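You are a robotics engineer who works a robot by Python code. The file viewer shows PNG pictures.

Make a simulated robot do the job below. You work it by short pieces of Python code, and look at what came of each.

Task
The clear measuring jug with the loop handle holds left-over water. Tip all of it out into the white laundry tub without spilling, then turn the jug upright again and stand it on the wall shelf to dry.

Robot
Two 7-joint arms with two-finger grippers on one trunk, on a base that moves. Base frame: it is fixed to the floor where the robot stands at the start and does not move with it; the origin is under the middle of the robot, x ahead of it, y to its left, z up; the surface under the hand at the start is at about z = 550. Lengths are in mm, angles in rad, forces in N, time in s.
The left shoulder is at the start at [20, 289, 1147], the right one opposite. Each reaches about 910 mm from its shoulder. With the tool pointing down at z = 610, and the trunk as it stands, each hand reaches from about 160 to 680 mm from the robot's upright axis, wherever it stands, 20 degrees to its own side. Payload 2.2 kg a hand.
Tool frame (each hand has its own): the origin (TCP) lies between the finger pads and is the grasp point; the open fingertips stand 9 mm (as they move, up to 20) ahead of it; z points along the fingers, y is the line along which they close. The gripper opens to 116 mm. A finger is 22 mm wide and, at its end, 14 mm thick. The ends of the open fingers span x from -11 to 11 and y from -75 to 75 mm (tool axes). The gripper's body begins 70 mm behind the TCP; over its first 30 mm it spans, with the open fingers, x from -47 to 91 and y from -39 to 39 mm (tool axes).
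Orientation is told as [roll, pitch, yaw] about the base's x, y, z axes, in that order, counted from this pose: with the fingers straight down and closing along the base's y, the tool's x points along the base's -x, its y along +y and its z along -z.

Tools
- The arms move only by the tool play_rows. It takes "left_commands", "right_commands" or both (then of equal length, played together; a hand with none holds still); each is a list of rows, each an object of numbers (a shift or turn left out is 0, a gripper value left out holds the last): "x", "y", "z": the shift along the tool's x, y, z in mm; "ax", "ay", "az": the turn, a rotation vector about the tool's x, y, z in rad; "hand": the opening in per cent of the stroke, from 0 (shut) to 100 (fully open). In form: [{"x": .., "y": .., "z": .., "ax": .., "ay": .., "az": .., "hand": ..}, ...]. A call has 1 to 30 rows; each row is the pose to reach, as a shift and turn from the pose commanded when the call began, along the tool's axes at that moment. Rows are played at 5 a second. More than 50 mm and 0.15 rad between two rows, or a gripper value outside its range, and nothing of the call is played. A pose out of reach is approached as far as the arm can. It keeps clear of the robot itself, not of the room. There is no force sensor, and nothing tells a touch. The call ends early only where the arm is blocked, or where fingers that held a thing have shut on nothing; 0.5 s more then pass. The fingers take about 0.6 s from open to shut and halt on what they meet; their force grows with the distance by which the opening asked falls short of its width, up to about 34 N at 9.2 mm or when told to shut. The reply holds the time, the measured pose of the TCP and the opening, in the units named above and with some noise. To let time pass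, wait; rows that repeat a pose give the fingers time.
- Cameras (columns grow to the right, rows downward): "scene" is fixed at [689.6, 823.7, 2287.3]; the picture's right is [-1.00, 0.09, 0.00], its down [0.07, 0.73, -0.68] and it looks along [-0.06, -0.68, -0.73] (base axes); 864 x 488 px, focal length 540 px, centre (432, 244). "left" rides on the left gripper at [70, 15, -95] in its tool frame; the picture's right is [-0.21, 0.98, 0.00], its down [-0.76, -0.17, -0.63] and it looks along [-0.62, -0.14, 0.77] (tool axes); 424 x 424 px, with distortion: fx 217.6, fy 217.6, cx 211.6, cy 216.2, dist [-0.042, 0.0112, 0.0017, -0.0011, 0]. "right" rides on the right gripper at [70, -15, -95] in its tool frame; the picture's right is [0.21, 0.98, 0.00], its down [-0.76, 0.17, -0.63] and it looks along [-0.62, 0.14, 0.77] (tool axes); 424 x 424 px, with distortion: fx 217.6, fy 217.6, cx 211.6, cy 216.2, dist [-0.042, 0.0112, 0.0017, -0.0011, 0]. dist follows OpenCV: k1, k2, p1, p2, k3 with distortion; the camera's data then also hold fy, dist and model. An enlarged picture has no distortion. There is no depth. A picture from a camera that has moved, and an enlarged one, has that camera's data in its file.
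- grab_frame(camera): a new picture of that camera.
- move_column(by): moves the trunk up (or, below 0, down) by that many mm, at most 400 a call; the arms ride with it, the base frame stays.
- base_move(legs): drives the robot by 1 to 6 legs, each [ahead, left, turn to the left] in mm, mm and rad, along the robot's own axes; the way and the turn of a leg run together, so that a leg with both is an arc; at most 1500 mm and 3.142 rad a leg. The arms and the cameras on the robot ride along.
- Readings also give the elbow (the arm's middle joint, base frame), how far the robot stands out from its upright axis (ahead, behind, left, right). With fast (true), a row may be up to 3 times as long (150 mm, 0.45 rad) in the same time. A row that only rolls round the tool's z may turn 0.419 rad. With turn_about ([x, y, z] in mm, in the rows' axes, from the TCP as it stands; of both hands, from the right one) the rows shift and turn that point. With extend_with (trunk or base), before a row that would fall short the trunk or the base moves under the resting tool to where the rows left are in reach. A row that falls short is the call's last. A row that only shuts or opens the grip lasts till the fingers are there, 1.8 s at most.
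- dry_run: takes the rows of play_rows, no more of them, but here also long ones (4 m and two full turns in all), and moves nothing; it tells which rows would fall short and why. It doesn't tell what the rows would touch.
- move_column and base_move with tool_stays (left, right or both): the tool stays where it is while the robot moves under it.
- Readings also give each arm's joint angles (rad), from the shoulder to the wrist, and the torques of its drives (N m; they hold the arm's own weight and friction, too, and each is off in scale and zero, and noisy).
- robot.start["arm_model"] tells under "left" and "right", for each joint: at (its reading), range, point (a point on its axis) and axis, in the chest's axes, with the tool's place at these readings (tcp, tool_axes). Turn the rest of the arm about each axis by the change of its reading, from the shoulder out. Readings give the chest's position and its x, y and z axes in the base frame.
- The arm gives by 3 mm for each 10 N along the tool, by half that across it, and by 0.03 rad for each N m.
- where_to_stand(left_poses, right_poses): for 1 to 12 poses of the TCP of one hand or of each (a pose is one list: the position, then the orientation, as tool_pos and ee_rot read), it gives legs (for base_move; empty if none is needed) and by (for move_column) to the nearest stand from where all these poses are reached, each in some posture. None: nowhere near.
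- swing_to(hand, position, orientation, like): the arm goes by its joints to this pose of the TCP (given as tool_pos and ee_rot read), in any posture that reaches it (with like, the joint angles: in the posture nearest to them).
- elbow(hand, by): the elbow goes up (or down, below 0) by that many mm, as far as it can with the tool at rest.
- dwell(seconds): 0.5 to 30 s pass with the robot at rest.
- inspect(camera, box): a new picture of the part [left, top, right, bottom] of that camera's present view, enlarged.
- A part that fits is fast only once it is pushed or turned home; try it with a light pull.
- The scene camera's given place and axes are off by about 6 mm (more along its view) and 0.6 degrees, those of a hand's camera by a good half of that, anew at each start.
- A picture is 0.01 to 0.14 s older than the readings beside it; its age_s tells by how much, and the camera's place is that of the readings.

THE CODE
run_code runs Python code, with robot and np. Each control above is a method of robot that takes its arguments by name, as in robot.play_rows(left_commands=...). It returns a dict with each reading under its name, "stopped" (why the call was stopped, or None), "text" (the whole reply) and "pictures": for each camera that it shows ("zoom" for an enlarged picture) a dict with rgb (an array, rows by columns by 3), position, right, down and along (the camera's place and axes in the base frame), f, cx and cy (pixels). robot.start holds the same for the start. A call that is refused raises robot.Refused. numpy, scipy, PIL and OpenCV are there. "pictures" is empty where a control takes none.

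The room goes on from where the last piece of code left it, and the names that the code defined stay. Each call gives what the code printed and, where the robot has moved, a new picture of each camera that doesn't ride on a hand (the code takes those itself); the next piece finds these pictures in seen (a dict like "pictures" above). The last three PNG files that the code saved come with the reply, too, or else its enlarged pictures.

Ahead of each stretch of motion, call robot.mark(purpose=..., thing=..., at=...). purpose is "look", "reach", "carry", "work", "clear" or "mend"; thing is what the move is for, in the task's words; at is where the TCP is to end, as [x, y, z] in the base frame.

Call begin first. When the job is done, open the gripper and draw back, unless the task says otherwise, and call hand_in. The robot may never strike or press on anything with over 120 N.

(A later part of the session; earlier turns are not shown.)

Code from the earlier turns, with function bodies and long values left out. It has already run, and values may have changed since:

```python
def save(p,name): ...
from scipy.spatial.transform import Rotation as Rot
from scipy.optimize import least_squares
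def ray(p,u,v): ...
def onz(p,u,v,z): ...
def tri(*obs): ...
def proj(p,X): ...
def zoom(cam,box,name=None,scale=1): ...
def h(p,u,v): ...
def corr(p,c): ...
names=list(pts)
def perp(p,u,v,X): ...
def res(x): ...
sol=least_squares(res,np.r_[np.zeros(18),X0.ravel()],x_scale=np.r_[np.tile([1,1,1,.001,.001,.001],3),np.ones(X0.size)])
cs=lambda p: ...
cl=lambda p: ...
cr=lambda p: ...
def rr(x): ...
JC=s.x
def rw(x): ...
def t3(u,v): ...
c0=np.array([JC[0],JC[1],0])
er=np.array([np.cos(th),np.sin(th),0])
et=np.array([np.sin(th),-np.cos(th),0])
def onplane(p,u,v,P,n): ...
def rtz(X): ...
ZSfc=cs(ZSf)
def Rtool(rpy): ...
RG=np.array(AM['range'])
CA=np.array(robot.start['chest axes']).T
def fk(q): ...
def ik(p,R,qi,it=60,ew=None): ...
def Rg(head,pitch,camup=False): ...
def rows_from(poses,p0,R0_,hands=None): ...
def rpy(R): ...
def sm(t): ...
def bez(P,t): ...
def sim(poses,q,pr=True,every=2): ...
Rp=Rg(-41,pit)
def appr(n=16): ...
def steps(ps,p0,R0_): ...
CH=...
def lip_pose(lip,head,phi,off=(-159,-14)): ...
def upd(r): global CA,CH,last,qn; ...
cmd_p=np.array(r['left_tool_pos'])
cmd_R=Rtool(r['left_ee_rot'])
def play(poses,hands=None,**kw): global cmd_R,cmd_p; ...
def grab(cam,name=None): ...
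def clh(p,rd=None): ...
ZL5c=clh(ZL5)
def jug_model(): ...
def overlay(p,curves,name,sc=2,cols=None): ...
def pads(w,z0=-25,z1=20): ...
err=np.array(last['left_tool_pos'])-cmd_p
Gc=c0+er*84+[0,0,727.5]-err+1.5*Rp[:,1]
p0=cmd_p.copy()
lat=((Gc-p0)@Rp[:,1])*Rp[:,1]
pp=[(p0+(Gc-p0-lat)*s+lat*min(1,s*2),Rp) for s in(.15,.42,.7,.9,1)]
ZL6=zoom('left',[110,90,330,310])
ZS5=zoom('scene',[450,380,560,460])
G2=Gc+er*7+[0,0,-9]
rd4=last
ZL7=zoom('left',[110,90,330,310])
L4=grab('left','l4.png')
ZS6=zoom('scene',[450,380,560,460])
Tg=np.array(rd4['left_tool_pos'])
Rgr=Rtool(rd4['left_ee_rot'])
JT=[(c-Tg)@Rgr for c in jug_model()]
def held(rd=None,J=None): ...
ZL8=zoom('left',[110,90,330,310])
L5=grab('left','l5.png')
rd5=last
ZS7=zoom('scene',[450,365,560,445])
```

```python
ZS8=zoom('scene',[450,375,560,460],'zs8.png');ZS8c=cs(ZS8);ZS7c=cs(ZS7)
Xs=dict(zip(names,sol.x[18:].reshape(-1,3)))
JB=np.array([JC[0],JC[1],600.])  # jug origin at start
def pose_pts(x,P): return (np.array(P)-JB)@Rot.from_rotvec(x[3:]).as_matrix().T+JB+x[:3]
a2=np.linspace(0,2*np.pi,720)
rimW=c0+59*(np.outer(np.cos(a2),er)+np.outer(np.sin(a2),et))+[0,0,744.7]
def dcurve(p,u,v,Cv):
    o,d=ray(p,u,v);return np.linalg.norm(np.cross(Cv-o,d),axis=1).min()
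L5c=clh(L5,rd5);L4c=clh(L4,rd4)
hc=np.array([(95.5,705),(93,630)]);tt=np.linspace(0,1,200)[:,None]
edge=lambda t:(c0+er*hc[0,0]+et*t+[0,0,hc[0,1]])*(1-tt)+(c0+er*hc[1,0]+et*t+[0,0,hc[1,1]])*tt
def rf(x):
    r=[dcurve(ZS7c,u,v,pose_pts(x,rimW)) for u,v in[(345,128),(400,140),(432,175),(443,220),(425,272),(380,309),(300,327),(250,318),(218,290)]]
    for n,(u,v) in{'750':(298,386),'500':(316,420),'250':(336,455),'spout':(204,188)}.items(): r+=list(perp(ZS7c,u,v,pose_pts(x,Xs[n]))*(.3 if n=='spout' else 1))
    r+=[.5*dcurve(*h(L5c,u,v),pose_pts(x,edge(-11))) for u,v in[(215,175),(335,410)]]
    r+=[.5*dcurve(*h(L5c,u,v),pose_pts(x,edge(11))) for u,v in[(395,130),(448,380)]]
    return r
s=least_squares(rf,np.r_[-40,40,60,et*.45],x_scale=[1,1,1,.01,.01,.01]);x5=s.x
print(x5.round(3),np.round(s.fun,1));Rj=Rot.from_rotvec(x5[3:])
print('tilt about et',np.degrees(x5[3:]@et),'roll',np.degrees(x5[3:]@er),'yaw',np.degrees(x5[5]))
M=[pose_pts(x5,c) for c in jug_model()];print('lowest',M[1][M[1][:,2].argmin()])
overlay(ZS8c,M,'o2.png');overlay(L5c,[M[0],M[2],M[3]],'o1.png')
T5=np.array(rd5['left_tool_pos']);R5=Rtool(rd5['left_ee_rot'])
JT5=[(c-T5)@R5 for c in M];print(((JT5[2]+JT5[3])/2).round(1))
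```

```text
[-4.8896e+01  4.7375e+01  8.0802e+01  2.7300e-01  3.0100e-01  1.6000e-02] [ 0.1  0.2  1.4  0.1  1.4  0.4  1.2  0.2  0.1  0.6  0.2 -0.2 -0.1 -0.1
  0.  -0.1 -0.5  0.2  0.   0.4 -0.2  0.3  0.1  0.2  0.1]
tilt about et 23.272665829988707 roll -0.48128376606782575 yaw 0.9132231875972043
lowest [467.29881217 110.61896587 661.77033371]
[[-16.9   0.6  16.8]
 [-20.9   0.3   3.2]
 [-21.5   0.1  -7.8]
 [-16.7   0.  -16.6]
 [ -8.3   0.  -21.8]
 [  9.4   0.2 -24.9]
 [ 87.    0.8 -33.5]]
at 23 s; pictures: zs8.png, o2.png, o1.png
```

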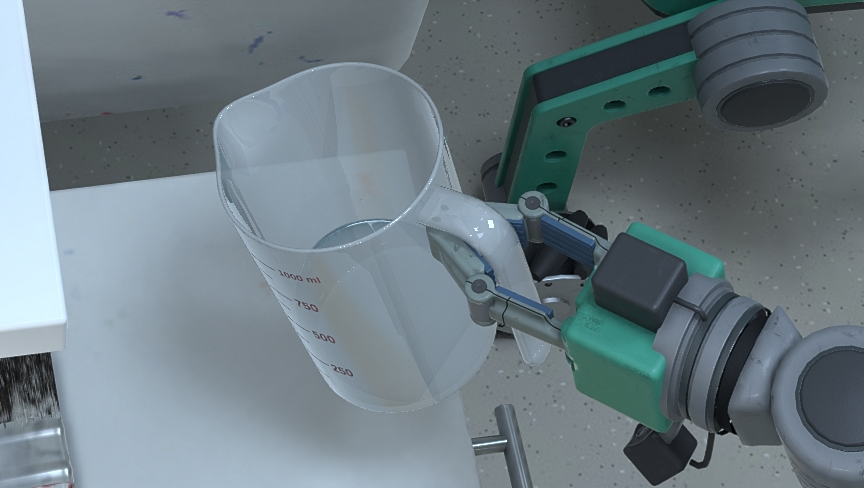

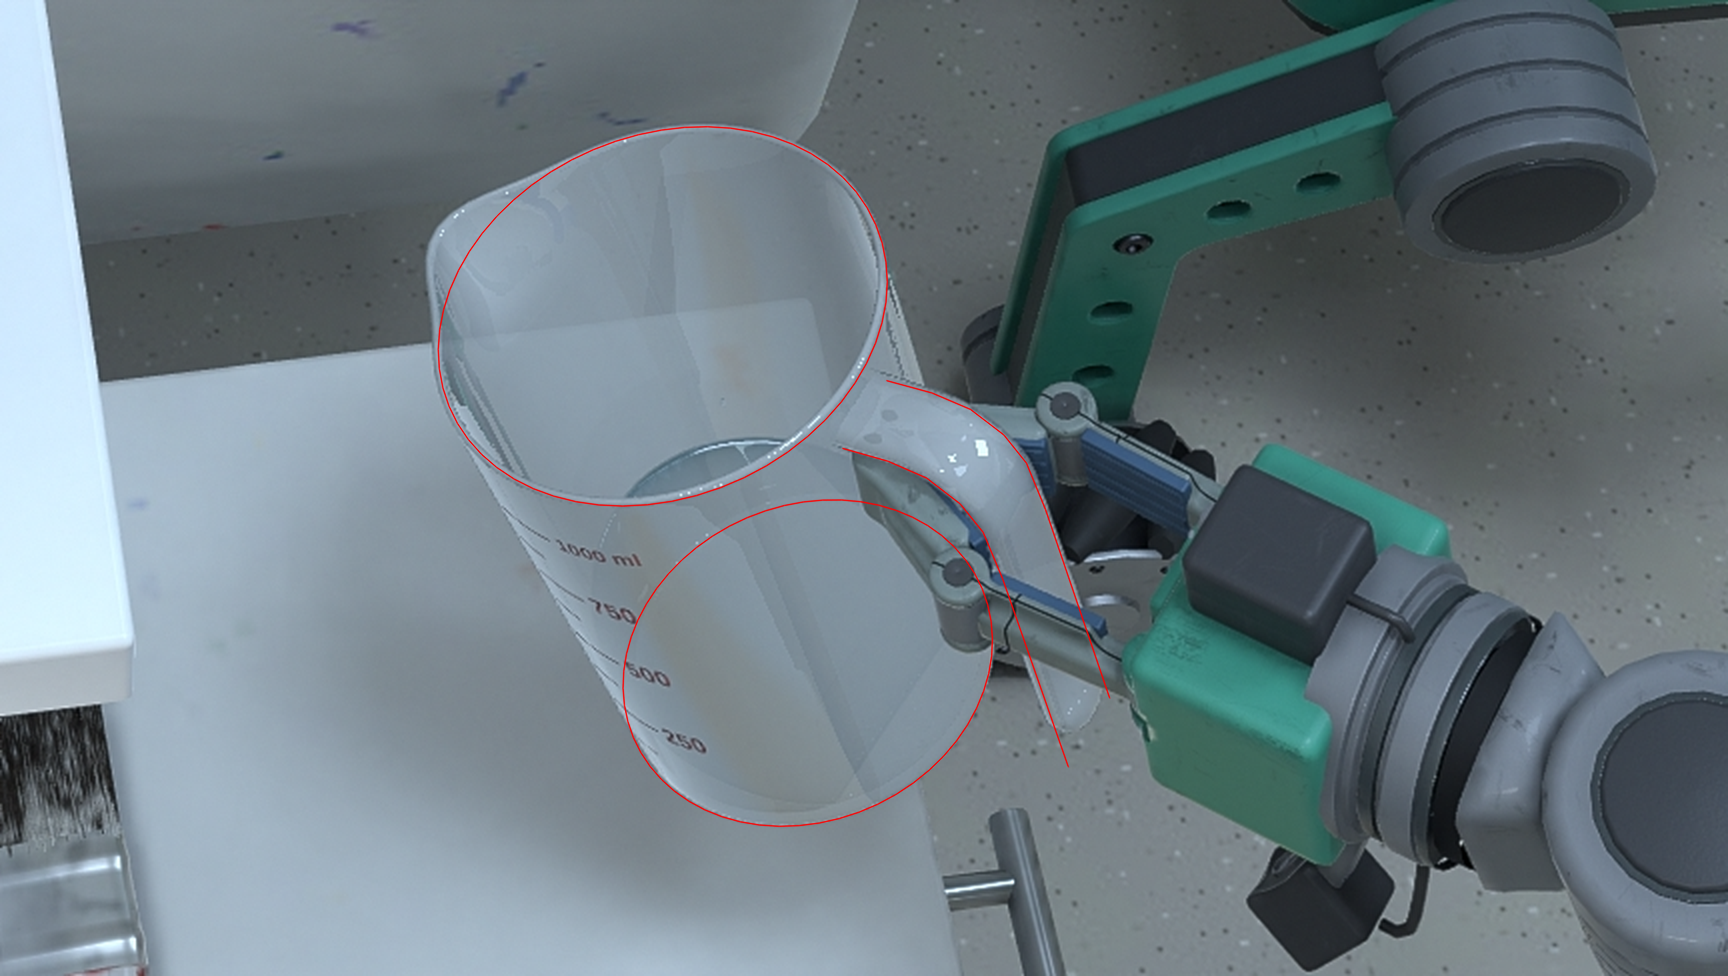

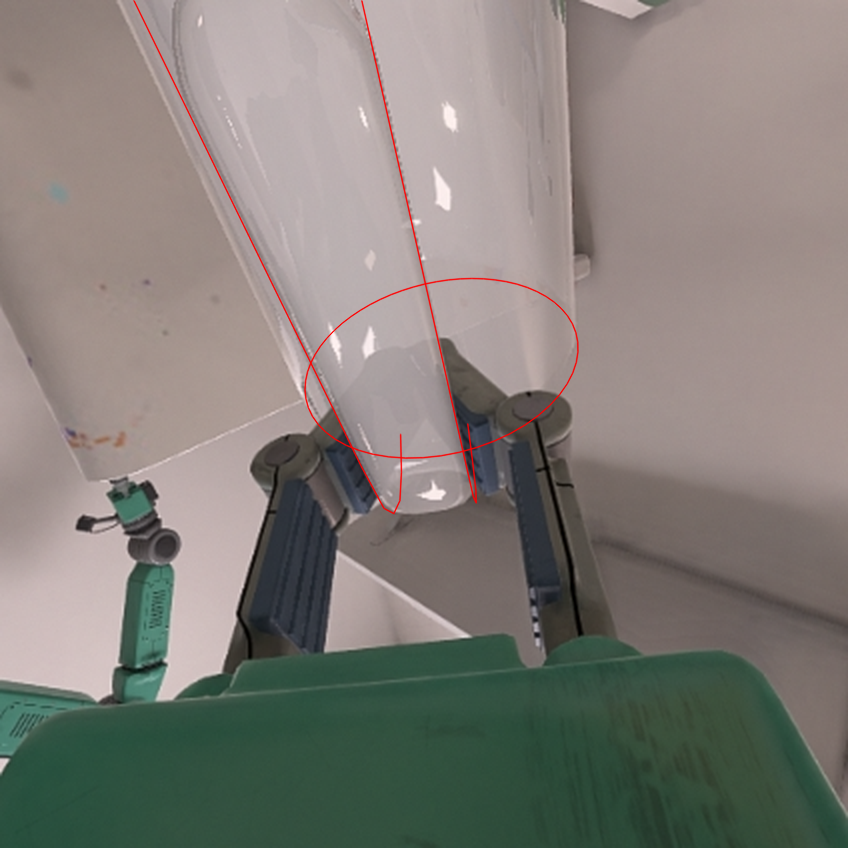

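```python
def Rz(d): return Rot.from_euler('z',d,degrees=True).as_matrix()
def Rr(head,pitch,roll): return Rg(head,pitch)@Rz(roll)
def uv(d): return np.array([np.cos(np.radians(d)),np.sin(np.radians(d)),0.])
# TCP in jug's own frame
Tj=Rj.inv().apply(T5-JB-x5[:3]);tr,tt_,tz=Tj@er,Tj@et,Tj[2];print(tr,tt_,tz)
err=np.array(last['left_tool_pos'])-cmd_p
C2=np.array([470.,88,600]);H2=-64
def tcp_from_edge(edge,head,tilt):
    a,b=-(tr+50.5),tz;f=np.radians(tilt)
    return edge+uv(head)*(a*np.cos(f)+b*np.sin(f))+[0,0,-a*np.sin(f)+b*np.cos(f)]
E1=C2+uv(H2)*50.5
E0=T5-tcp_from_edge(np.zeros(3),-41,23.3);print(E0,E1)
down=[]
n=8
for i in range(1,n+1):
    t=i/n;s=sm(min(1,t*1.12));pitc=15*(1-s);hd=-41+(H2+41)*s
    e=E0+(E1-E0)*s;e[2]=E0[2]+(E1[2]+3-E0[2])*sm(t)**1.3
    down.append((tcp_from_edge(e,hd,pitc+8.3)-err,Rg(hd,pitc)))
for tl in(7,4,1.5,0): down.append((tcp_from_edge(E1,H2,tl)-err,Rg(H2,0)))
print(steps(down,cmd_p,cmd_R));q=sim(down,qn,every=1)
print(robot.dry_run(left_commands=rows_from(down,cmd_p,cmd_R))['text'])
hg=20
def pol(a,r_,z): return C2+uv(a)*r_+[0,0,z-600]
tr_=[(pol(120,115,760),Rr(-58,0,-10)),(pol(140,135,780),Rr(-38,0,-55)),(pol(165,130,765),Rr(-15,0,-110)),(pol(190,115,715),Rr(10,0,-160)),(pol(200,95,675),Rr(hg,0,-180)),(pol(200,3,675),Rr(hg,0,-180))]
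aft=[(np.array([465,85,850]),Rr(hg,0,-180)),(np.array([480,40,990]),Rr(12,0,-180)),(np.array([540,-200,990]),Rr(0,0,-180)),(np.array([550,-230,975]),Rr(0,0,-120)),(np.array([550,-250,965]),Rr(0,0,-60)),(np.array([540,-220,1000]),Rr(0,0,-150)),(np.array([520,-120,1200]),Rr(0,0,-180)),(np.array([530,-50,1470]),Rr(0,0,-180)),(np.array([770,-30,1440]),Rr(0,0,-180))]
print(robot.dry_run(left_commands=rows_from(down[3::4]+tr_,cmd_p,cmd_R))['text'])
try: print(robot.dry_run(left_commands=rows_from(down[3::4]+tr_+aft,cmd_p,cmd_R))['text'])
except Exception as e: print(e)
q=sim(tr_+aft,q,every=1)
```

```text
72.22884287938356 -0.4911570980532895 112.85761712360446
[466.68028011 110.53580392 660.80148811] [492.13774291  42.61090066 600.        ]
(np.float64(18.4), 0.1)
0 [416. 157. 809.] [ 2.57  2.08  0.22  1.68 -0.5  -0.72 -1.79] el [-47. 262. 982.] wr [267. 292. 860.] 0.0
1 [418. 154. 802.] [ 2.66  2.1   0.15  1.61 -0.49 -0.81 -1.83] el [-36. 258. 970.] wr [276. 299. 846.] 0.0
2 [422. 151. 791.] [ 2.79  2.12  0.05  1.49 -0.47 -0.95 -1.89] el [-16. 251. 954.] wr [290. 307. 824.] 0.0
3 [429. 147. 775.] [ 2.94  2.16 -0.07  1.35 -0.48 -1.1  -1.94] el [ 10. 241. 935.] wr [309. 315. 798.] 0.0
4 [436. 144. 759.] [ 2.95  2.31 -0.    1.2  -0.66 -1.31 -1.89] el [  3. 210. 898.] wr [280. 322. 739.] 0.256
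5 [442. 141. 744.] [ 2.95  2.36 -0.    1.09 -0.71 -1.44 -1.9 ] el [  0. 197. 883.] wr [253. 325. 700.] 0.442
6 [446. 140. 734.] [ 2.95  2.39 -0.    1.03 -0.74 -1.5  -1.91] el [ -1. 190. 877.] wr [237. 327. 681.] 0.534
7 [446. 140. 730.] [ 2.95  2.39 -0.    1.01 -0.74 -1.51 -1.92] el [ -1. 189. 876.] wr [234. 327. 677.] 0.545
8 [444. 143. 725.] [ 2.95  2.39 -0.    0.99 -0.75 -1.52 -1.93] el [ -1. 187. 875.] wr [228. 329. 672.] 0.562
9 [441. 149. 719.] [ 2.95  2.4  -0.    0.96 -0.75 -1.55 -1.94] el [ -1. 187. 875.] wr [220. 335. 667.] 0.581
10 [439. 153. 714.] [ 2.95  2.4  -0.    0.93 -0.76 -1.57 -1.96] el [ -1. 187. 875.] wr [212. 340. 662.] 0.6
11 [438. 156. 711.] [ 2.95  2.4  -0.    0.91 -0.76 -1.58 -1.96] el [ -1. 187. 874.] wr [207. 342. 659.] 0.612
every row is in reach
left hand would fall short: row 8, 9 (row 8: joint 6, 7 at its end (1 is at the shoulder); short by 22.0 mm and 2.932 rad; another posture of the arm reaches the last pose; with extend_with the robot looks for a place from which the rows are in reach)
left hand would fall short: row 8, 9, 10, 11, 12, 13, 14, 15, 16, 17, 18 (row 8: joint 6, 7 at its end (1 is at the shoulder); short by 22.0 mm and 2.932 rad; another posture of the arm reaches the last pose; with extend_with the robot looks for a place from which the rows are in reach)
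0 [412. 188. 760.] [ 2.95  2.27 -0.    1.07 -0.54 -1.43 -1.79] el [  5. 219. 908.] wr [256. 364. 734.] 0.232
1 [367. 175. 780.] [ 2.53  2.25  0.22  1.55 -0.22 -0.92 -1.19] el [-83. 228. 942.] wr [203. 303. 780.] 0.0
2 [344. 122. 765.] [ 2.36  2.46  0.19  1.88  0.2  -0.46 -0.79] el [-155.  174.  922.] wr [144. 175. 765.] 0.0
3 [357.  68. 715.] [ 2.55  2.55 -0.23  1.9   1.39 -0.69 -1.26] el [-126.  139.  873.] wr [152.  32. 715.] 0.0
4 [381.  56. 675.] [ 2.77  2.55 -0.49  1.74  1.58 -0.99 -1.04] el [-66. 132. 844.] wr [186. -16. 675.] 0.0
5 [467.  87. 675.] [ 2.95  2.55 -0.46  1.58  1.65 -0.85 -1.03] el [-13. 133. 835.] wr [262.  24. 671.] 0.056
6 [465  85 850] [ 2.86  2.45 -0.24  2.13  2.17 -0.87 -1.63] el [-30. 168. 861.] wr [270.  14. 850.] 0.0
7 [480  40 990] [ 2.95  2.55 -0.07  2.43  2.74 -0.91 -2.28] el [ -8. 143. 840.] wr [266.  -2. 974.] 0.121
8 [ 540 -200  990] [ 2.95  2.55 -0.55  2.38  2.64 -1.05 -2.59] el [-14. 131. 834.] wr [ 219. -104.  900.] 0.956
9 [ 550 -230  975] [ 2.95  2.55 -0.92  2.41  2.39 -1.44 -2.98] el [-23. 124. 830.] wr [ 139. -168.  880.] 1.24
10 [ 550 -250  965] [ 2.95  2.55 -1.31  2.39  1.99 -1.89 -2.98] el [-34. 119. 829.] wr [  39. -208.  866.] 1.772
11 [ 540 -220 1000] [ 2.95  2.55 -0.66  2.42  2.57 -1.19 -2.98] el [-16. 128. 832.] wr [ 193. -127.  901.] 1.051
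12 [ 520 -120 1200] [ 2.95  2.55 -0.17  2.49  2.84 -1.99 -2.98] el [ -9. 140. 839.] wr [246. -32. 977.] 2.06
13 [ 530  -50 1470] [ 2.95  2.24  0.14  2.49  2.84 -1.99 -2.98] el [  7. 229. 919.] wr [ 263.   53. 1052.] 2.455
14 [ 770  -30 1440] [ 2.95  2.55 -0.04  2.49  2.84 -1.99 -2.98] el [ -8. 143. 841.] wr [254.  -4. 995.] 2.831
at 23 s; pictures: scene
```

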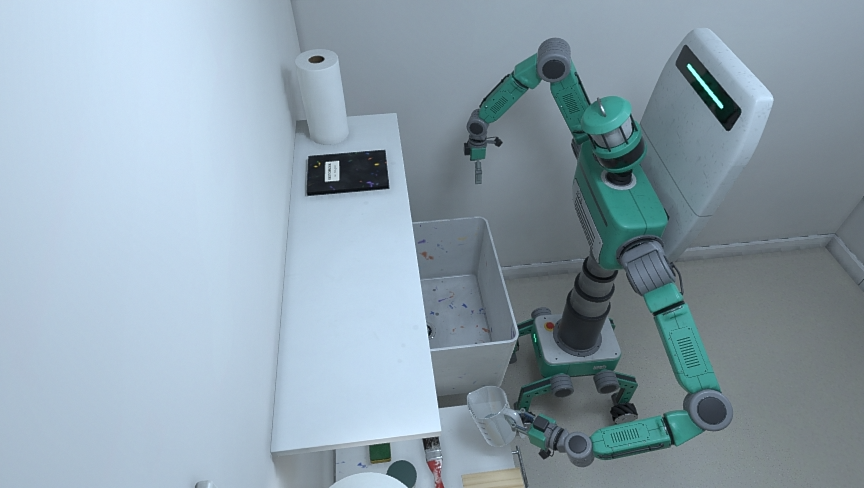

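```python
def rows_from(poses,p0,R0_,hands=None):
    rows=[];prev=np.zeros(3)
    for i,(p,R) in enumerate(poses):
        d=R0_.T@(np.array(p)-p0);a=Rot.from_matrix(R0_.T@R).as_rotvec();n=np.linalg.norm(a)
        if n>1e-6:
            b=a*(n-2*np.pi)/n
            if np.linalg.norm(b-prev)<np.linalg.norm(a-prev):a=b
        prev=a
        r=dict(x=float(d[0]),y=float(d[1]),z=float(d[2]),ax=float(a[0]),ay=float(a[1]),az=float(a[2]))
        if hands is not None and hands[i] is not None:r['hand']=float(hands[i])
        rows.append(r)
    return rows
def dry(poses):
    try: return robot.dry_run(left_commands=rows_from(poses,cmd_p,cmd_R))['text']
    except Exception as e: return 'REF '+str(e)
print(dry(down[3::4]+tr_+aft))
# camera-down variant
flip=lambda L,dz=0:[(p+[0,0,dz],R@Rz(180)) for p,R in L]
tr_d=[(pol(120,115,760),Rr(-58,0,0)),(pol(140,135,780),Rr(-38,0,0)),(pol(165,130,765),Rr(-15,0,0)),(pol(190,115,725),Rr(10,0,0)),(pol(200,95,700),Rr(hg,0,0)),(pol(200,3,700),Rr(hg,0,0))]
print(dry(down[3::4]+tr_d+flip(aft)))
from scipy.optimize import least_squares as lsq
def ik(p,R,qi,**k):
    mid=RG.mean(1);hr=(RG[:,1]-RG[:,0])/2
    def f(q):
        t,Rq,_,_=fk(q);return np.r_[(p-t)/300,Rot.from_matrix(R@Rq.T).as_rotvec(),.01*(q-qi),.004*((q-mid)/hr)**3]
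    s=lsq(f,np.clip(qi,RG[:,0]+.021,RG[:,1]-.021),bounds=(RG[:,0]+.02,RG[:,1]-.02),max_nfev=60)
    return s.x,np.linalg.norm(s.fun[:6])
q=sim(down[1::2]+tr_+aft,qn,every=1)
```

```text
left hand would fall short: row 14, 15, 16, 17, 18 (row 14: joint 5, 7 at its end (1 is at the shoulder); short by 6.0 mm and 0.262 rad; another posture of the arm reaches the last pose; with extend_with the robot looks for a place from which the rows are in reach)
left hand would fall short: row 6, 7, 8, 9, 10, 11, 12, 13, 14, 15, 16, 17, 18 (row 6: joint 7 at its end (1 is at the shoulder); short by 56.0 mm and 0.367 rad; another posture of the arm reaches the last pose; with extend_with the robot looks for a place from which the rows are in reach)
0 [418. 154. 802.] [ 2.66  2.1   0.15  1.61 -0.49 -0.81 -1.83] el [-36. 258. 970.] wr [275. 299. 846.] 0.0
1 [429. 147. 775.] [ 2.94  2.19 -0.03  1.35 -0.52 -1.11 -1.91] el [  8. 237. 929.] wr [309. 315. 798.] 0.0
2 [442. 141. 744.] [ 2.95  2.27 -0.    1.3  -0.57 -1.23 -1.94] el [  5. 218. 906.] wr [300. 308. 770.] 0.149
3 [446. 140. 730.] [ 2.95  2.29 -0.    1.29 -0.58 -1.25 -1.95] el [  4. 213. 900.] wr [297. 304. 759.] 0.189
4 [441. 149. 719.] [ 2.95  2.3  -0.    1.25 -0.59 -1.27 -1.97] el [  4. 212. 899.] wr [290. 310. 751.] 0.199
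5 [438. 156. 711.] [ 2.95  2.3  -0.    1.23 -0.59 -1.29 -1.99] el [  3. 211. 898.] wr [285. 316. 745.] 0.207
6 [412. 188. 760.] [ 2.95  2.22 -0.    1.18 -0.46 -1.33 -1.82] el [  8. 231. 921.] wr [284. 354. 771.] 0.065
7 [367. 175. 780.] [ 2.51  2.17  0.15  1.55 -0.07 -0.91 -1.3 ] el [-75. 244. 962.] wr [203. 303. 780.] 0.0
8 [344. 122. 765.] [ 2.35  2.39  0.14  1.88  0.41 -0.48 -0.97] el [-146.  193.  937.] wr [144. 175. 765.] 0.0
9 [357.  68. 715.] [ 2.55  2.55 -0.23  1.9   1.39 -0.69 -1.26] el [-126.  139.  873.] wr [152.  32. 715.] 0.0
10 [381.  56. 675.] [ 2.77  2.55 -0.49  1.74  1.58 -0.98 -1.04] el [-66. 132. 844.] wr [186. -16. 675.] 0.0
11 [467.  87. 675.] [ 2.95  2.55 -0.45  1.61  1.66 -0.84 -1.04] el [-12. 133. 835.] wr [265.  20. 680.] 0.027
12 [465  85 850] [ 2.92  2.3  -0.38  2.13  2.17 -1.   -1.52] el [ -7. 203. 890.] wr [270.  14. 850.] 0.0
13 [480  40 990] [ 2.95  2.55 -0.03  2.43  2.73 -0.85 -2.26] el [ -8. 144. 841.] wr [266.   5. 982.] 0.048
14 [ 540 -200  990] [ 2.95  2.55 -0.4   2.44  2.45 -0.65 -2.11] el [-12. 134. 835.] wr [233. -77. 933.] 0.508
15 [ 550 -230  975] [ 2.95  2.55 -0.48  2.38  2.25 -0.62 -2.98] el [-13. 132. 834.] wr [230. -90. 908.] 0.58
16 [ 550 -250  965] [ 2.95  2.55 -0.42  2.13  1.32 -0.32 -2.98] el [-12. 134. 835.] wr [269. -53. 838.] 0.744
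17 [ 540 -220 1000] [ 2.95  2.55 -0.43  2.46  2.43 -0.65 -2.64] el [-12. 134. 835.] wr [226. -83. 936.] 0.557
18 [ 520 -120 1200] [ 2.95 -0.38 -0.17  2.41  2.84 -1.02  0.56] el [ 114. -188. 1472.] wr [ 315.  -65. 1231.] 0.189
19 [ 530  -50 1470] [ 2.95 -0.38 -0.62  1.76  2.13 -0.78  1.39] el [ 110. -176. 1478.] wr [ 386.   18. 1466.] 0.278
20 [ 770  -30 1440] [ 2.53 -0.27 -0.56  1.16  2.14 -0.38  1.51] el [ 244. -139. 1421.] wr [ 562.  -30. 1440.] 0.0
at 23 s; pictures: scene
```

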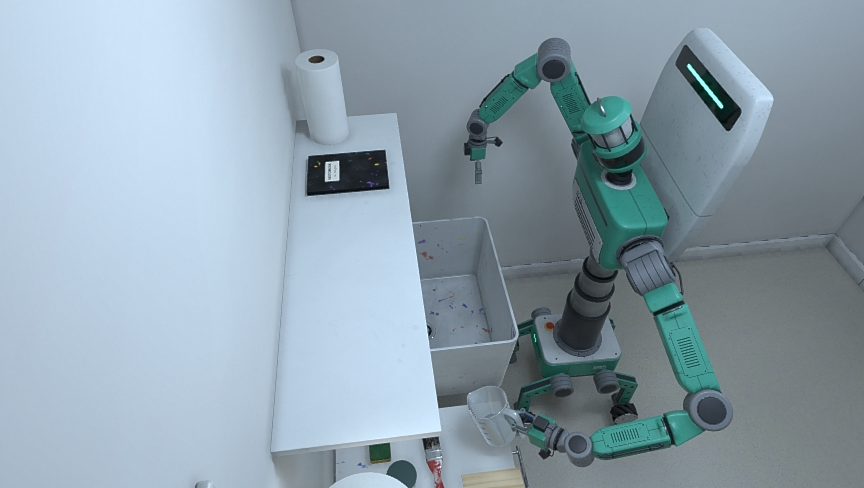

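```python
_CH,_CA=CH.copy(),CA.copy();CH=np.zeros(3);CA=np.eye(3)
tZ,RZ,PZ,AZ=fk(np.zeros(7));CH,CA=_CH,_CA
print(AZ.round(3),PZ.round(1),RZ.round(3),tZ.round(1))
Sx=PZ[1];Ex=PZ[3]-Sx;Fx=PZ[5]-PZ[3];LT=np.linalg.norm(tZ-PZ[5]);AZr=AZ.round();RZr=RZ.round()
q4s=np.linspace(RG[3,0],RG[3,1],600);W4=Ex+Rot.from_rotvec(np.outer(q4s,AZ[3])).apply(Fx);D4=np.linalg.norm(W4,axis=1);im4=D4.argmax();print(D4.max(),D4.min(),q4s[im4])
PSI=np.radians(np.arange(-180,180,5))
wrap=lambda a:(a+np.pi)%(2*np.pi)-np.pi
import warnings;warnings.simplefilter('ignore')
def allik(p,R):
    Rc=CA.T@R;W=CA.T@(p-R[:,2]*LT-CH)-Sx;d=np.linalg.norm(W)
    if d>D4.max() or d<D4.min(): return np.full((4,len(PSI),7),np.nan),np.zeros((len(PSI),3))
    q4=np.interp(-d,-D4[im4:],q4s[im4:]);R4=Rot.from_rotvec(q4*AZ[3]);w=Ex+R4.apply(Fx);w/=np.linalg.norm(w)
    e=Ex-(Ex@w)*w;e/=np.linalg.norm(e);B=np.c_[w,e,np.cross(w,e)]
    n=W/d;up=np.array([0,0,1.])-n[2]*n;up/=np.linalg.norm(up);lf=np.cross(up,n)
    E=np.outer(np.cos(PSI),up)+np.outer(np.sin(PSI),lf)
    RU=Rot.from_matrix(np.stack([np.tile(n,(len(PSI),1)),E,np.cross(n,E)],2)@B.T)
    a=RU.as_davenport(AZr[:3],'intrinsic');b=((RU*R4).inv()*Rot.from_matrix(Rc@RZr.T)).as_davenport(AZr[4:],'intrinsic')
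    a2=wrap(np.c_[a[:,0]+np.pi,np.pi-a[:,1],a[:,2]+np.pi]);b2=wrap(np.c_[b[:,0]+np.pi,-b[:,1],b[:,2]+np.pi])
    if abs(a[0,1])>np.pi/2:a,a2=a2,a
    if b[0,1]>0:b,b2=b2,b
    Q=np.array([np.c_[x,np.full(len(PSI),q4),y] for x in(a,a2) for y in(b,b2)])
    return Q,CH+(Sx+RU.apply(Ex))@CA.T
def marg(Q): return np.nan_to_num(np.minimum(Q-RG[:,0],RG[:,1]-Q).min(-1),nan=-1)
def show(poses):
    for p,R in poses:
        Q,E=allik(p,R);m=marg(Q)
        print('%-18s'%np.round(p).astype(int),' | '.join(''.join('#' if v>.2 else '+' if v>.03 else '.' for v in m[k,28:]) for k in range(4)))
Q,E=allik(cmd_p,cmd_R);k=np.unravel_index(np.abs(Q-qn).sum(-1).argmin(),Q.shape[:2]);print(k,np.degrees(PSI[k[1]]),Q[k].round(2),qn)
show([(cmd_p,cmd_R)]+down[1::2]+tr_+aft)
```

```text
[[ 0.    -1.     0.001]
 [ 1.    -0.     0.004]
 [-0.004  0.001  1.   ]
 [-0.     1.    -0.002]
 [-0.004  0.001  1.   ]
 [ 0.    -1.     0.001]
 [-0.004  0.001  1.   ]] [[ 1.570e+01  2.174e+02  8.000e-01]
 [ 1.570e+01  2.903e+02  7.000e-01]
 [ 1.600e+01  2.902e+02 -1.085e+02]
 [-1.430e+01  2.897e+02 -3.634e+02]
 [ 1.740e+01  2.896e+02 -4.708e+02]
 [ 1.830e+01  2.893e+02 -6.993e+02]
 [ 1.850e+01  2.892e+02 -7.543e+02]] [[-1.    -0.     0.004]
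 [-0.     1.    -0.001]
 [-0.004 -0.001 -1.   ]] [  19.   289.  -906.9]
702.7517614275324 277.26152454107154 0.17972235392320532
(np.int64(2), np.int64(54)) 90.0 [ 2.54  2.05  0.22  1.7  -0.45 -0.66 -1.81] [ 2.522  2.075  0.255  1.716 -0.506 -0.679 -1.768]
[415 158 811]      .............+++###..................++++### | +##################..................++++### | ...................#############+++......... | ...................#+....++#####+++.........
[418 154 802]      ...........+++++####..................+++### | ++##################..................+++### | ....................+##########++++......... | ....................+.....+####++++.........
[429 147 775]      .++++++++++++#########+.................++++ | .+++###############+....................++++ | ............................................ | ............................................
[442 141 744]      ..++++++#################+...............+++ | ..++++############++.....................+++ | ............................................ | ............................................
[446 140 730]      ..++++###################++...............++ | ..++++############++......................++ | ............................................ | ............................................
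[441 149 719]      ..+++++##################++...............++ | ..+++++###########++......................++ | ............................................ | ............................................
[438 156 711]      ..+++++##################++...............++ | ..+++++##########++.......................++ | ............................................ | ............................................
[412 188 760]      ...++++################+...............+++++ | ...++++###########++...................+++++ | ............................................ | ............................................
[367 175 780]      ..+++#############.................++++##### | ..+++#############.................++++##### | .................+###########+++............ | .................+###+......++++............
[344 122 765]      ....++###########+...................+++###+ | ....++###########+...................+++###+ | ................+#########+++............... | ................+#########+.................
[357  68 715]      ............+++##########+.................. | ............+++##########+.................. | ........................++##+++............. | ........................++##+++.............
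[381  56 675]      ++...............+++##########++............ | ++...............+++##########++............ | ..............................+++........... | ..............................+++...........
[467  87 675]      ###++........++###############++............ | ####++.....++++###############++............ | ............................................ | ............................................
[465  85 850]      +++++.........++++##########+............... | +++++++....+++++++##########+............... | ................................+++......... | ................................+++.........
[480  40 990]      ................+++++++++++++............... | .++++++...+++++++++++++++++++............... | ............................................ | ............................................
[ 540 -200  990]   ........+++..............++++#########+++... | ...........++#########################+++... | ............................................ | ............................................
[ 550 -230  975]   .........++++............++++###++......++.. | .........++############################+++.. | ............................................ | ............................................
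[ 550 -250  965]   ..........++++...........++++###########+++. | ..........++############################+++. | ............................................ | ............................................
[ 540 -220 1000]   .........++++.............++++########+++... | .........++###########################+++... | ............................................ | ............................................
[ 520 -120 1200]   ............................................ | ....++...++++++++++++++++++++++++++......... | ............................................ | ..................++++++....................
[ 530  -50 1470]   .....................++##########++......... | .....................++##########++......... | ...................++#######++.............. | ...................++#######++..............
[ 770  -30 1440]   +++#####+..########################++....... | +++######.#########################++....... | ............................................ | ............................................
at 23 s; pictures: none, as the robot has not moved
```

```python
for pf in(0,6):
  for cx,cy in((460,95),(460,115),(460,135),(475,95),(475,120)):
    row=[]
    for H in(-41,-45,-49,-53):
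        p=np.array([cx,cy,600])-uv(H)*tr+[0,0,tz];Q,E=allik(p,Rg(H,pf));m=marg(Q)[2];row.append(round(m.max(),2))
    print(pf,cx,cy,row)
for hg in(30,38,45):
    print(hg);C2=np.array([460.,105,600])
    show([(pol(180+hg,130,760),Rr(hg,0,180)),(pol(180+hg,85,678),Rr(hg,0,180)),(pol(180+hg,3,678),Rr(hg,0,180)),(pol(180+hg,3,800),Rr(hg-10,0,180))])
ZT2=zoom('scene',[420,300,560,420],'zt2.png')
```

```text
0 460 95 [np.float64(0.12), np.float64(0.06), np.float64(-0.01), np.float64(-0.09)]
0 460 115 [np.float64(0.1), np.float64(0.03), np.float64(-0.05), np.float64(-0.13)]
0 460 135 [np.float64(0.07), np.float64(-0.0), np.float64(-0.09), np.float64(-0.86)]
0 475 95 [np.float64(0.07), np.float64(0.0), np.float64(-0.07), np.float64(-0.15)]
0 475 120 [np.float64(0.04), np.float64(-0.03), np.float64(-0.11), np.float64(-0.84)]
6 460 95 [np.float64(0.17), np.float64(0.1), np.float64(0.03), np.float64(-0.04)]
6 460 115 [np.float64(0.15), np.float64(0.08), np.float64(0.0), np.float64(-0.08)]
6 460 135 [np.float64(0.12), np.float64(0.05), np.float64(-0.03), np.float64(-0.12)]
6 475 95 [np.float64(0.11), np.float64(0.05), np.float64(-0.02), np.float64(-0.1)]
6 475 120 [np.float64(0.08), np.float64(0.01), np.float64(-0.06), np.float64(-0.15)]
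30
[347  40 760]      ....+....................+++#####++......... | ....+....................+++#####++......... | ................................++++........ | ................................++++........
[386  62 678]      .++++++..............+++########++.......... | .++++++..............+++########++.......... | .................................+.......... | .................................+..........
[457 104 678]      +#####+++.......+++############++........... | +###+++.....+++++++############++........... | ............................................ | ............................................
[457 104 800]      ++++.........+++############+............... | ++++++....++++++############+............... | ..............................++++.......... | ..............................++++..........
38
[358  25 760]      .......++.....................++####++...... | .......++.....................++####++...... | ....................................+....... | ....................................+.......
[393  53 678]      ...+++++++...............+++######++........ | ...+++++++...............+++######++........ | ............................................ | ............................................
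[458 103 678]      +++#####++++.......++++#########++.......... | +++##+++......+++++++++#########++.......... | ............................................ | ............................................
[458 103 800]      ++##++++........++++#########++............. | ++##++++......++++++#########++............. | .................................++......... | .................................++.........
45
[368  13 760]      ........+++......................++###++.... | ........+++......................++###++.... | ............................................ | ............................................
[400  45 678]      .....+++#+++................++++####++...... | .....+++++++................++++####++...... | ............................................ | ............................................
[458 103 678]      .+++######++++.......+++++#######++......... | .+++++++......++++++++++++#######++......... | ............................................ | ............................................
[458 103 800]      .++###+++++........+++++######++............ | .++###++...........+++++######++............ | ............................................ | ............................................
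at 23 s; pictures: zt2.png
```

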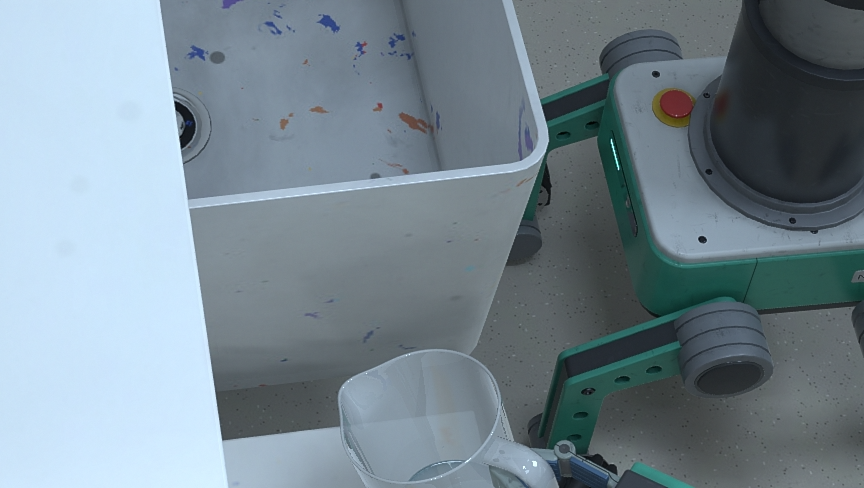

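```python
C2=np.array([463.,100,600]);H2=-43;pf=2
E1=C2+uv(H2)*50.5
down=[];n=7
for i in range(1,n+1):
    t=i/n;s=sm(min(1,t*1.1));pitc=15+(pf-15)*s;hd=-41+(H2+41)*s
    e=E0+(E1-E0)*s;e[2]=E0[2]+(E1[2]+2-E0[2])*(.75*sm(t)+.25*t)
    down.append((tcp_from_edge(e,hd,pitc+8.3)-err,Rg(hd,pitc)))
for tl in(8,4.5,1.7,0): down.append((tcp_from_edge(E1,H2,tl)-err,Rg(H2,pf)))
down[-1]=(down[-1][0]-uv(H2)*2+[0,0,-1],down[-1][1])
print(steps(down,cmd_p,cmd_R),dry(down));show(down[::2])
robot.mark(purpose='mend',thing='clear measuring jug',at=[float(v) for v in down[-1][0]])
r=play(down);rd6=last
L6=grab('left','l6.png')
ZS9=zoom('scene',[450,380,560,460]);ZS9c=cs(ZS9)
def jug_at(Cc,H): return [(c-JB)@Rz(H+41).T+Cc for c in jug_model()]
overlay(ZS9c,jug_at(C2,H2),'o2.png')
```

```text
(np.float64(17.0), 0.053) every row is in reach
[415 157 805]      .............++++##..................++++### | +##################..................++++### | ...................+############+++......... | ...................++.....+#####+++.........
[419 149 780]      .............++++###+.................++++## | ++##################+.................++++## | .....................++########+++.......... | .....................+.....+###+++..........
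[424 140 749]      ..............++++###+.................+++## | .+++#################+.................+++## | ........................++++++++++.......... | ............................++++++..........
[426 137 733]      .............+++++####+................+++## | .+++#################++................+++## | .........................++++++++........... | ............................+++++...........
[416 146 720]      ............++++++####+................+++## | .+++#################+.................+++## | .........................++++++++........... | ............................+++++...........
[408 154 710]      +...........+++++####++................++### | ++++################++.................++### | .........................++++++++........... | ............................+++++...........
time: 25.7
left_tool_pos: [407.8, 151.2, 711.0]
left_ee_rot: [0.005, -1.536, -0.752]
left_width: 0.0
left_joint angles: [2.859, 2.351, 0.016, 1.271, -0.436, -1.049, -2.105]
left_joint torques: [5.44, -15.85, 7.82, 6.49, 1.05, -0.88, -0.14]
left_elbow: [-21.2, 196.2, 892.6]
left joints allow a turn about the tool's z of: [1.047, -5.411]
trunk travel left (down, up): [-290.0, 200.0]
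robot x, y, heading: [-0.5, -348.3, -0.001]
stands out: [456.0, 276.0, 709.0, 448.0]
chest position: [2.2, -349.4, 1144.4]
chest axes: [[1.0, -0.0023, -0.0024], [0.0023, 1.0, -0.002], [0.0024, 0.002, 1.0]]
err [-0.4 -2.4  1.1] [-0.003 -0.     0.   ]
at 26 s; pictures: scene, l6.png, o2.png
```

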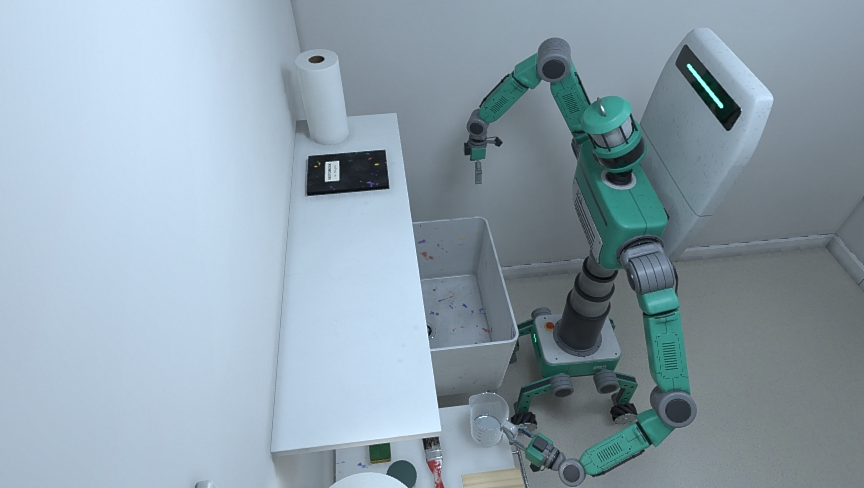

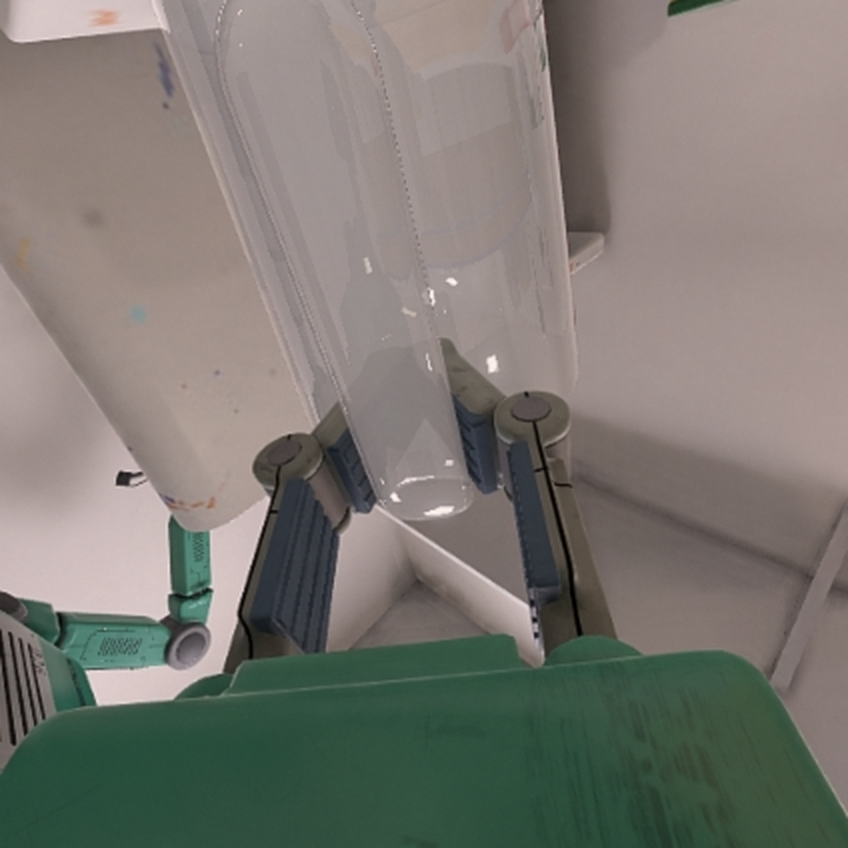

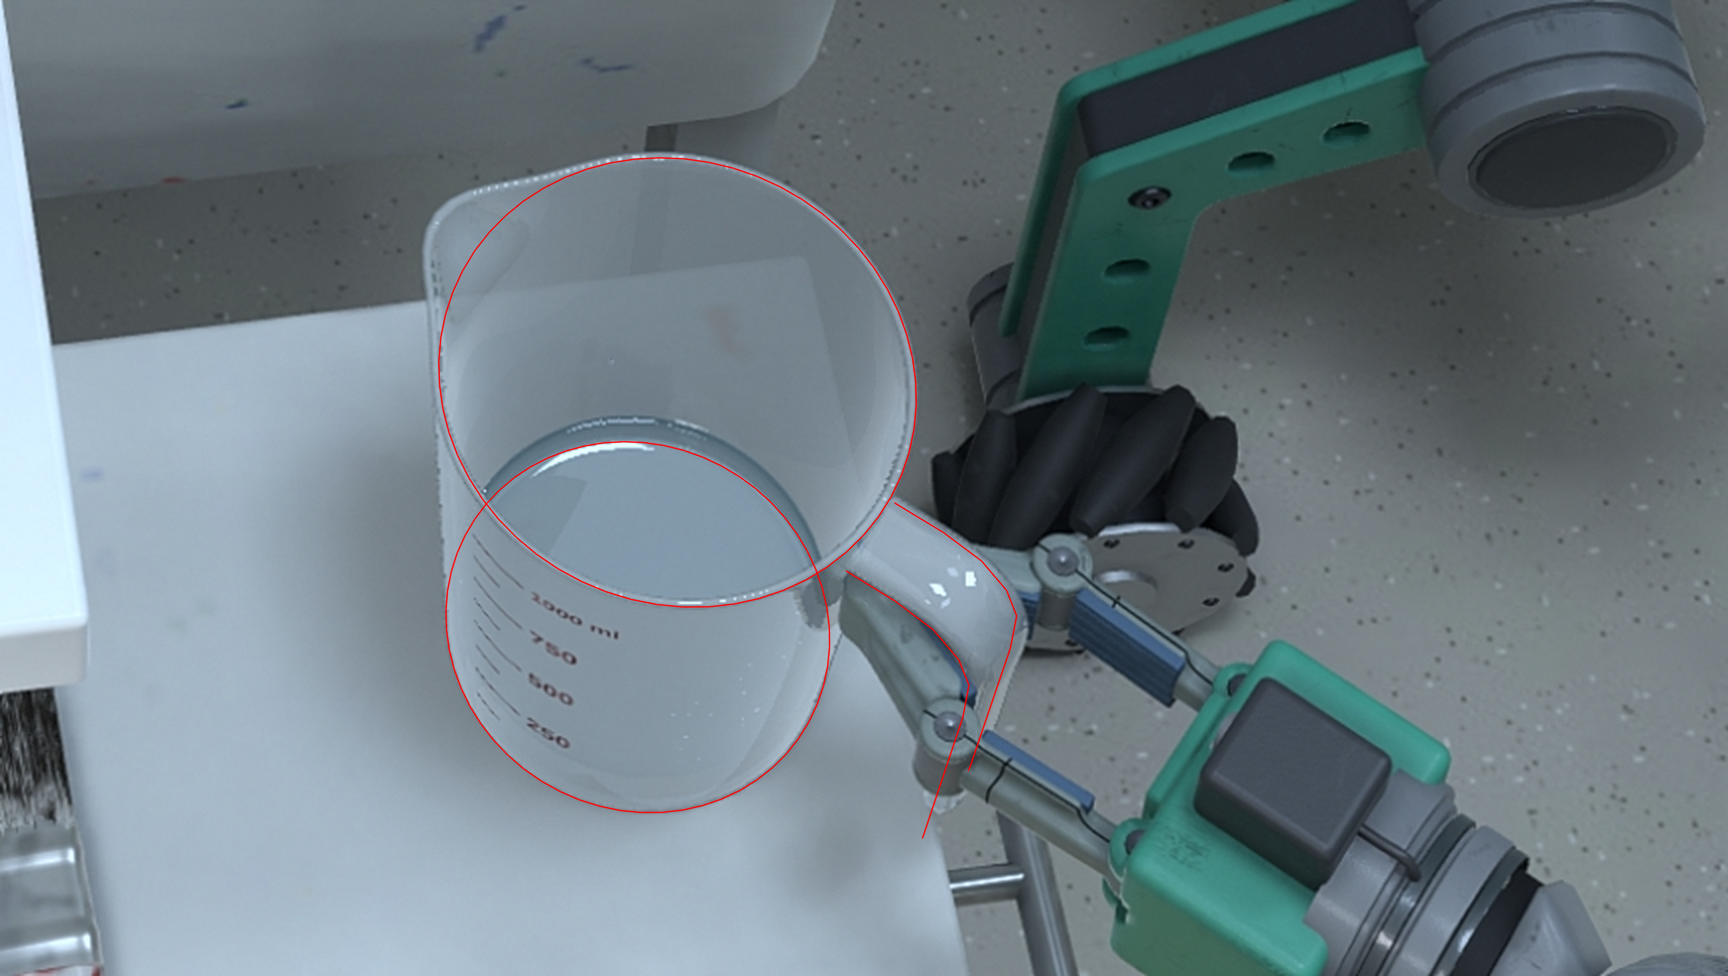

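```python
hg=35
SPH=[((0,s*35,8),13) for s in(-1,1)]+[((0,s*40,-30),16) for s in(-1,1)]+[((0,s*20,-88),32) for s in(-1,1)]+[((-30,0,-100),26),((72,15,-98),25),((0,0,-140),40),((0,0,-207),48)]
def boxd(P,lo,hi): return np.linalg.norm(np.maximum(0,np.maximum(np.array(lo)-P,P-np.array(hi))))
def clear(q):
    t,R,P,_=fk(q);S=[(t+R@np.array(c),r_) for c,r_ in SPH]+[(P[5]+(P[3]-P[5])*f,45) for f in(.25,.5,.75,1)]
    dj=min(np.hypot(max(0,np.linalg.norm(c[:2]-C2[:2])-60),max(0,c[2]-745))-r_ for c,r_ in S)
    hb=C2+uv(H2+180)*92
    dh=min(np.hypot(max(0,np.linalg.norm(c[:2]-hb[:2])-12),max(0,c[2]-738))-r_ for c,r_ in S)
    dt=min(boxd(c,[350,0,0],[950,440,606])-r_ for c,r_ in S)
    du=min(boxd(c,[348,-610,500],[950,-50,870])-r_ for c,r_ in S)
    return t,np.array([dj,dh,dt,du])
def best(p,R,br,psi=None):
    Q,E=allik(p,R);m=marg(Q)[br];k=m.argmax() if psi is None else int((psi+180)/5)
    return Q[br,k],np.degrees(PSI[k]),m[k],E[k]
for (r0,z0),(r1,z1) in(((135,750),(110,700)),((135,760),(120,740)),((140,740),(125,690))):
    qa,pa,ma,_=best(pol(H2+180,r0,z0),Rg(H2,pf),2);qb,pb,mb,eb=best(pol(180+hg,r1,z1),Rr(hg,0,180),1,125)
    print(qa.round(2),pa,round(ma,2),qb.round(2),pb,round(mb,2),eb.round())
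    for f in np.linspace(0,1,9):
        t,c=clear(qa+(qb-qa)*f);print('   ',t.round(),c.round())
```

```text
[ 2.66  2.16  0.02  1.36 -0.15 -1.06 -2.22] 85.0 0.31 [-0.1   0.68  2.24  1.81 -1.24  1.53  1.93] 125.00000000000001 0.32 [  9. 152. 847.]
    [367. 190. 751.] [ 55.  23.  63. 196.]
    [354. 298. 745.] [128.  88. 115. 300.]
    [384. 362. 768.] [167. 143. 135. 363.]
    [452. 356. 783.] [156. 152. 149. 353.]
    [521. 279. 771.] [ 74.  51. 130. 269.]
    [552. 165. 743.] [-25.  19.  92. 133.]
    [534.  64. 722.] [-32.  42.  67.  15.]
    [475.  18. 712.] [-14. 100.  60. -25.]
    [375.  35. 701.] [34. 76. 64.  6.]
[ 2.62  2.09 -0.01  1.39 -0.05 -1.04 -2.28] 80.0 0.34 [-0.1   0.74  2.23  1.96 -1.22  1.59  1.84] 125.00000000000001 0.34 [  9. 168. 858.]
    [367. 190. 760.] [ 57.  28.  72. 196.]
    [360. 276. 749.] [108.  68. 119. 279.]
    [389. 325. 759.] [131. 104. 126. 326.]
    [447. 312. 765.] [108. 107. 130. 311.]
    [504. 236. 754.] [ 48.  13. 112. 232.]
    [528. 129. 737.] [-25.   9.  85. 100.]
    [509.  37. 732.] [-25.  58.  78.  -9.]
    [457.   2. 738.] [  4. 113.  87. -25.]
    [366.  30. 741.] [ 44.  84. 101.  12.]
[ 2.68  2.17  0.    1.32 -0.16 -1.09 -2.23] 85.0 0.29 [-0.07  0.68  2.17  1.79 -1.24  1.59  1.96] 125.00000000000001 0.4 [ 15. 151. 846.]
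    [364. 194. 741.] [ 60.  25.  57. 200.]
    [346. 306. 734.] [139.  98. 103. 309.]
    [372. 377. 758.] [184. 157. 125. 377.]
    [440. 378. 776.] [176. 165. 142. 373.]
    [512. 304. 765.] [ 93.  68. 124. 289.]
    [546. 187. 735.] [-25.  13.  84. 151.]
    [528.  78. 710.] [-32.  29.  55.  26.]
    [465.  21. 699.] [-13.  95.  48. -25.]
    [362.  26. 691.] [48. 88. 68. 10.]
at 26 s; pictures: none, as the robot has not moved
```

```python
rng=np.random.default_rng(1);cands=[]
As=[];Bs=[]
for r0,z0,a0,hd0,ro0 in [(r0,z0,a0,hd0,ro0) for r0 in(135,) for z0 in(790,820,850) for a0,hd0,ro0 in((137,-43,0),(148,-28,-50),(158,-15,-90))]:
    p=pol(a0,r0,z0);R=Rr(hd0,0,ro0);Q,E=allik(p,R);m=marg(Q)[2]
    for k in np.where(m>.25)[0][::2]: As.append((p,R,Q[2,k],(z0,a0,hd0,ro0,round(np.degrees(PSI[k])))))
for z1,a1,hd1 in [(z1,a1,hd1) for z1 in(750,790,820) for a1,hd1 in((170,-5),(185,10),(200,22))]:
    p=pol(a1,130,z1);R=Rr(hd1,0,180);Q,E=allik(p,R);m=marg(Q)[1]
    for k in np.where(m>.25)[0][::2]: Bs.append((p,R,Q[1,k],(z1,a1,hd1,round(np.degrees(PSI[k])))))
print(len(As),len(Bs))
for A in As:
    for B in Bs:
        t,c=clear((A[2]+B[2])/2)
        dev=np.linalg.norm(t-(A[0]+B[0])/2)
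        if c.min()>50 and dev<110:cands.append((dev,A,B))
print(len(cands));out=[]
for dev,A,B in sorted(cands,key=lambda c:c[0])[:300]:
    tc=[clear(A[2]+(B[2]-A[2])*f) for f in np.linspace(0,1,9)]
    T=np.array([x[0] for x in tc]);c=np.min([x[1] for x in tc],0)
    out.append((np.linalg.norm(np.diff(T,axis=0),axis=1).sum(),c,A,B))
for L,c,A,B in sorted(out,key=lambda o:o[0])[:30]: print(round(L),c.round(),A[3],B[3],A[2].round(1),B[2].round(1))
```

```text
54 28
0
at 26 s; pictures: none, as the robot has not moved
```

```python
pA=pol(H2+180,135,765);RA=Rg(H2,pf);pB=pol(180+hg,120,700);RB=Rr(hg,0,180)
qa=best(pA,RA,2)[0];qb=best(pB,RB,1,125)[0]
def path2(qm,qa,qb,n=6): return [qa+(qm-qa)*f for f in np.linspace(0,1,n+1)]+[qm+(qb-qm)*f for f in np.linspace(0,1,n+1)[1:]]
def cost(qm,qa,qb):
    tc=[clear(q) for q in path2(qm,qa,qb)];T=np.array([x[0] for x in tc]);Cc=np.array([x[1] for x in tc])
    return np.r_[np.diff(T,axis=0).ravel(),3*np.maximum(0,70-Cc[1:-1]).ravel(),15*(qm-(qa+qb)/2)]
res_=[]
for k in range(4):
    s=lsq(cost,np.clip((qa+qb)/2+rng.normal(0,.4,7)*(k>0),RG[:,0]+.26,RG[:,1]-.26),args=(qa,qb),bounds=(RG[:,0]+.25,RG[:,1]-.25),max_nfev=25);res_.append((s.cost,s.x))
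print([round(c) for c,_ in res_]);qm=min(res_,key=lambda x:x[0])[1];print(qa.round(2),qm.round(2),qb.round(2))
for q in path2(qm,qa,qb):
    t,c=clear(q);_,R,P,_=fk(q);print(t.round(),c.round(),'z',R[:,2].round(2),'x',R[:,0].round(2),'el',P[3].round(),'wr',P[5].round())
```

```text
[115830, 63415, 24369, 24369]
[ 2.61  2.09  0.01  1.41 -0.05 -1.03 -2.27] [-0.62  1.48  2.32  2.26 -0.89  1.32  1.09] [-0.08  0.69  2.2   1.82 -1.24  1.57  1.93]
[367. 190. 765.] [ 58.  31.  76. 196.] z [ 0.73 -0.68 -0.03] x [-0.02  0.02 -1.  ] el [-45. 257. 973.] wr [215. 332. 772.]
[307. 273. 726.] [140.  96.  96. 279.] z [ 0.75 -0.44 -0.5 ] x [-0.58 -0.07 -0.81] el [ -87.  278. 1053.] wr [151. 364. 829.]
[280. 326. 720.] [186. 142. 107. 334.] z [ 0.65 -0.15 -0.75] x [-0.75 -0.31 -0.59] el [ -74.  294. 1124.] wr [145. 357. 875.]
[285. 323. 715.] [177. 134. 107. 328.] z [ 0.61  0.06 -0.79] x [-0.64 -0.56 -0.53] el [ -29.  303. 1160.] wr [159. 310. 880.]
[290. 269. 700.] [135.  91.  92. 274.] z [ 0.66  0.15 -0.73] x [-0.35 -0.81 -0.48] el [  14.  306. 1152.] wr [153. 238. 852.]
[268. 198. 694.] [119.  79. 101. 201.] z [ 0.75  0.19 -0.63] x [ 0.07 -0.98 -0.21] el [  28.  305. 1118.] wr [112. 159. 826.]
[218. 157. 721.] [166. 136. 147. 186.] z [ 0.81  0.31 -0.5 ] x [ 0.48 -0.83  0.26] el [   5.  301. 1086.] wr [ 50.  93. 825.]
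[238. 152. 712.] [152. 122. 120. 164.] z [ 0.84  0.36 -0.4 ] x [ 0.53 -0.72  0.45] el [ -14.  291. 1045.] wr [ 64.  77. 796.]
[260. 141. 704.] [122. 107.  94. 141.] z [ 0.86  0.41 -0.31] x [ 0.51 -0.59  0.62] el [ -25.  274. 1001.] wr [ 82.  55. 768.]
[283. 123. 698.] [ 91.  90.  73. 116.] z [ 0.86  0.46 -0.22] x [ 0.44 -0.45  0.78] el [-27. 251. 958.] wr [105.  27. 743.]
[309.  98. 694.] [62. 75. 62. 88.] z [ 0.85  0.5  -0.14] x [ 0.32 -0.3   0.9 ] el [-21. 223. 916.] wr [132.  -7. 723.]
[337.  67. 695.] [44. 69. 68. 53.] z [ 0.84  0.54 -0.07] x [ 0.17 -0.15  0.97] el [ -8. 190. 879.] wr [163. -46. 708.]
[366.  29. 701.] [43. 84. 71. 12.] z [0.82 0.58 0.  ] x [-0.  0.  1.] el [ 13. 153. 847.] wr [197. -90. 701.]
at 26 s; pictures: none, as the robot has not moved
```

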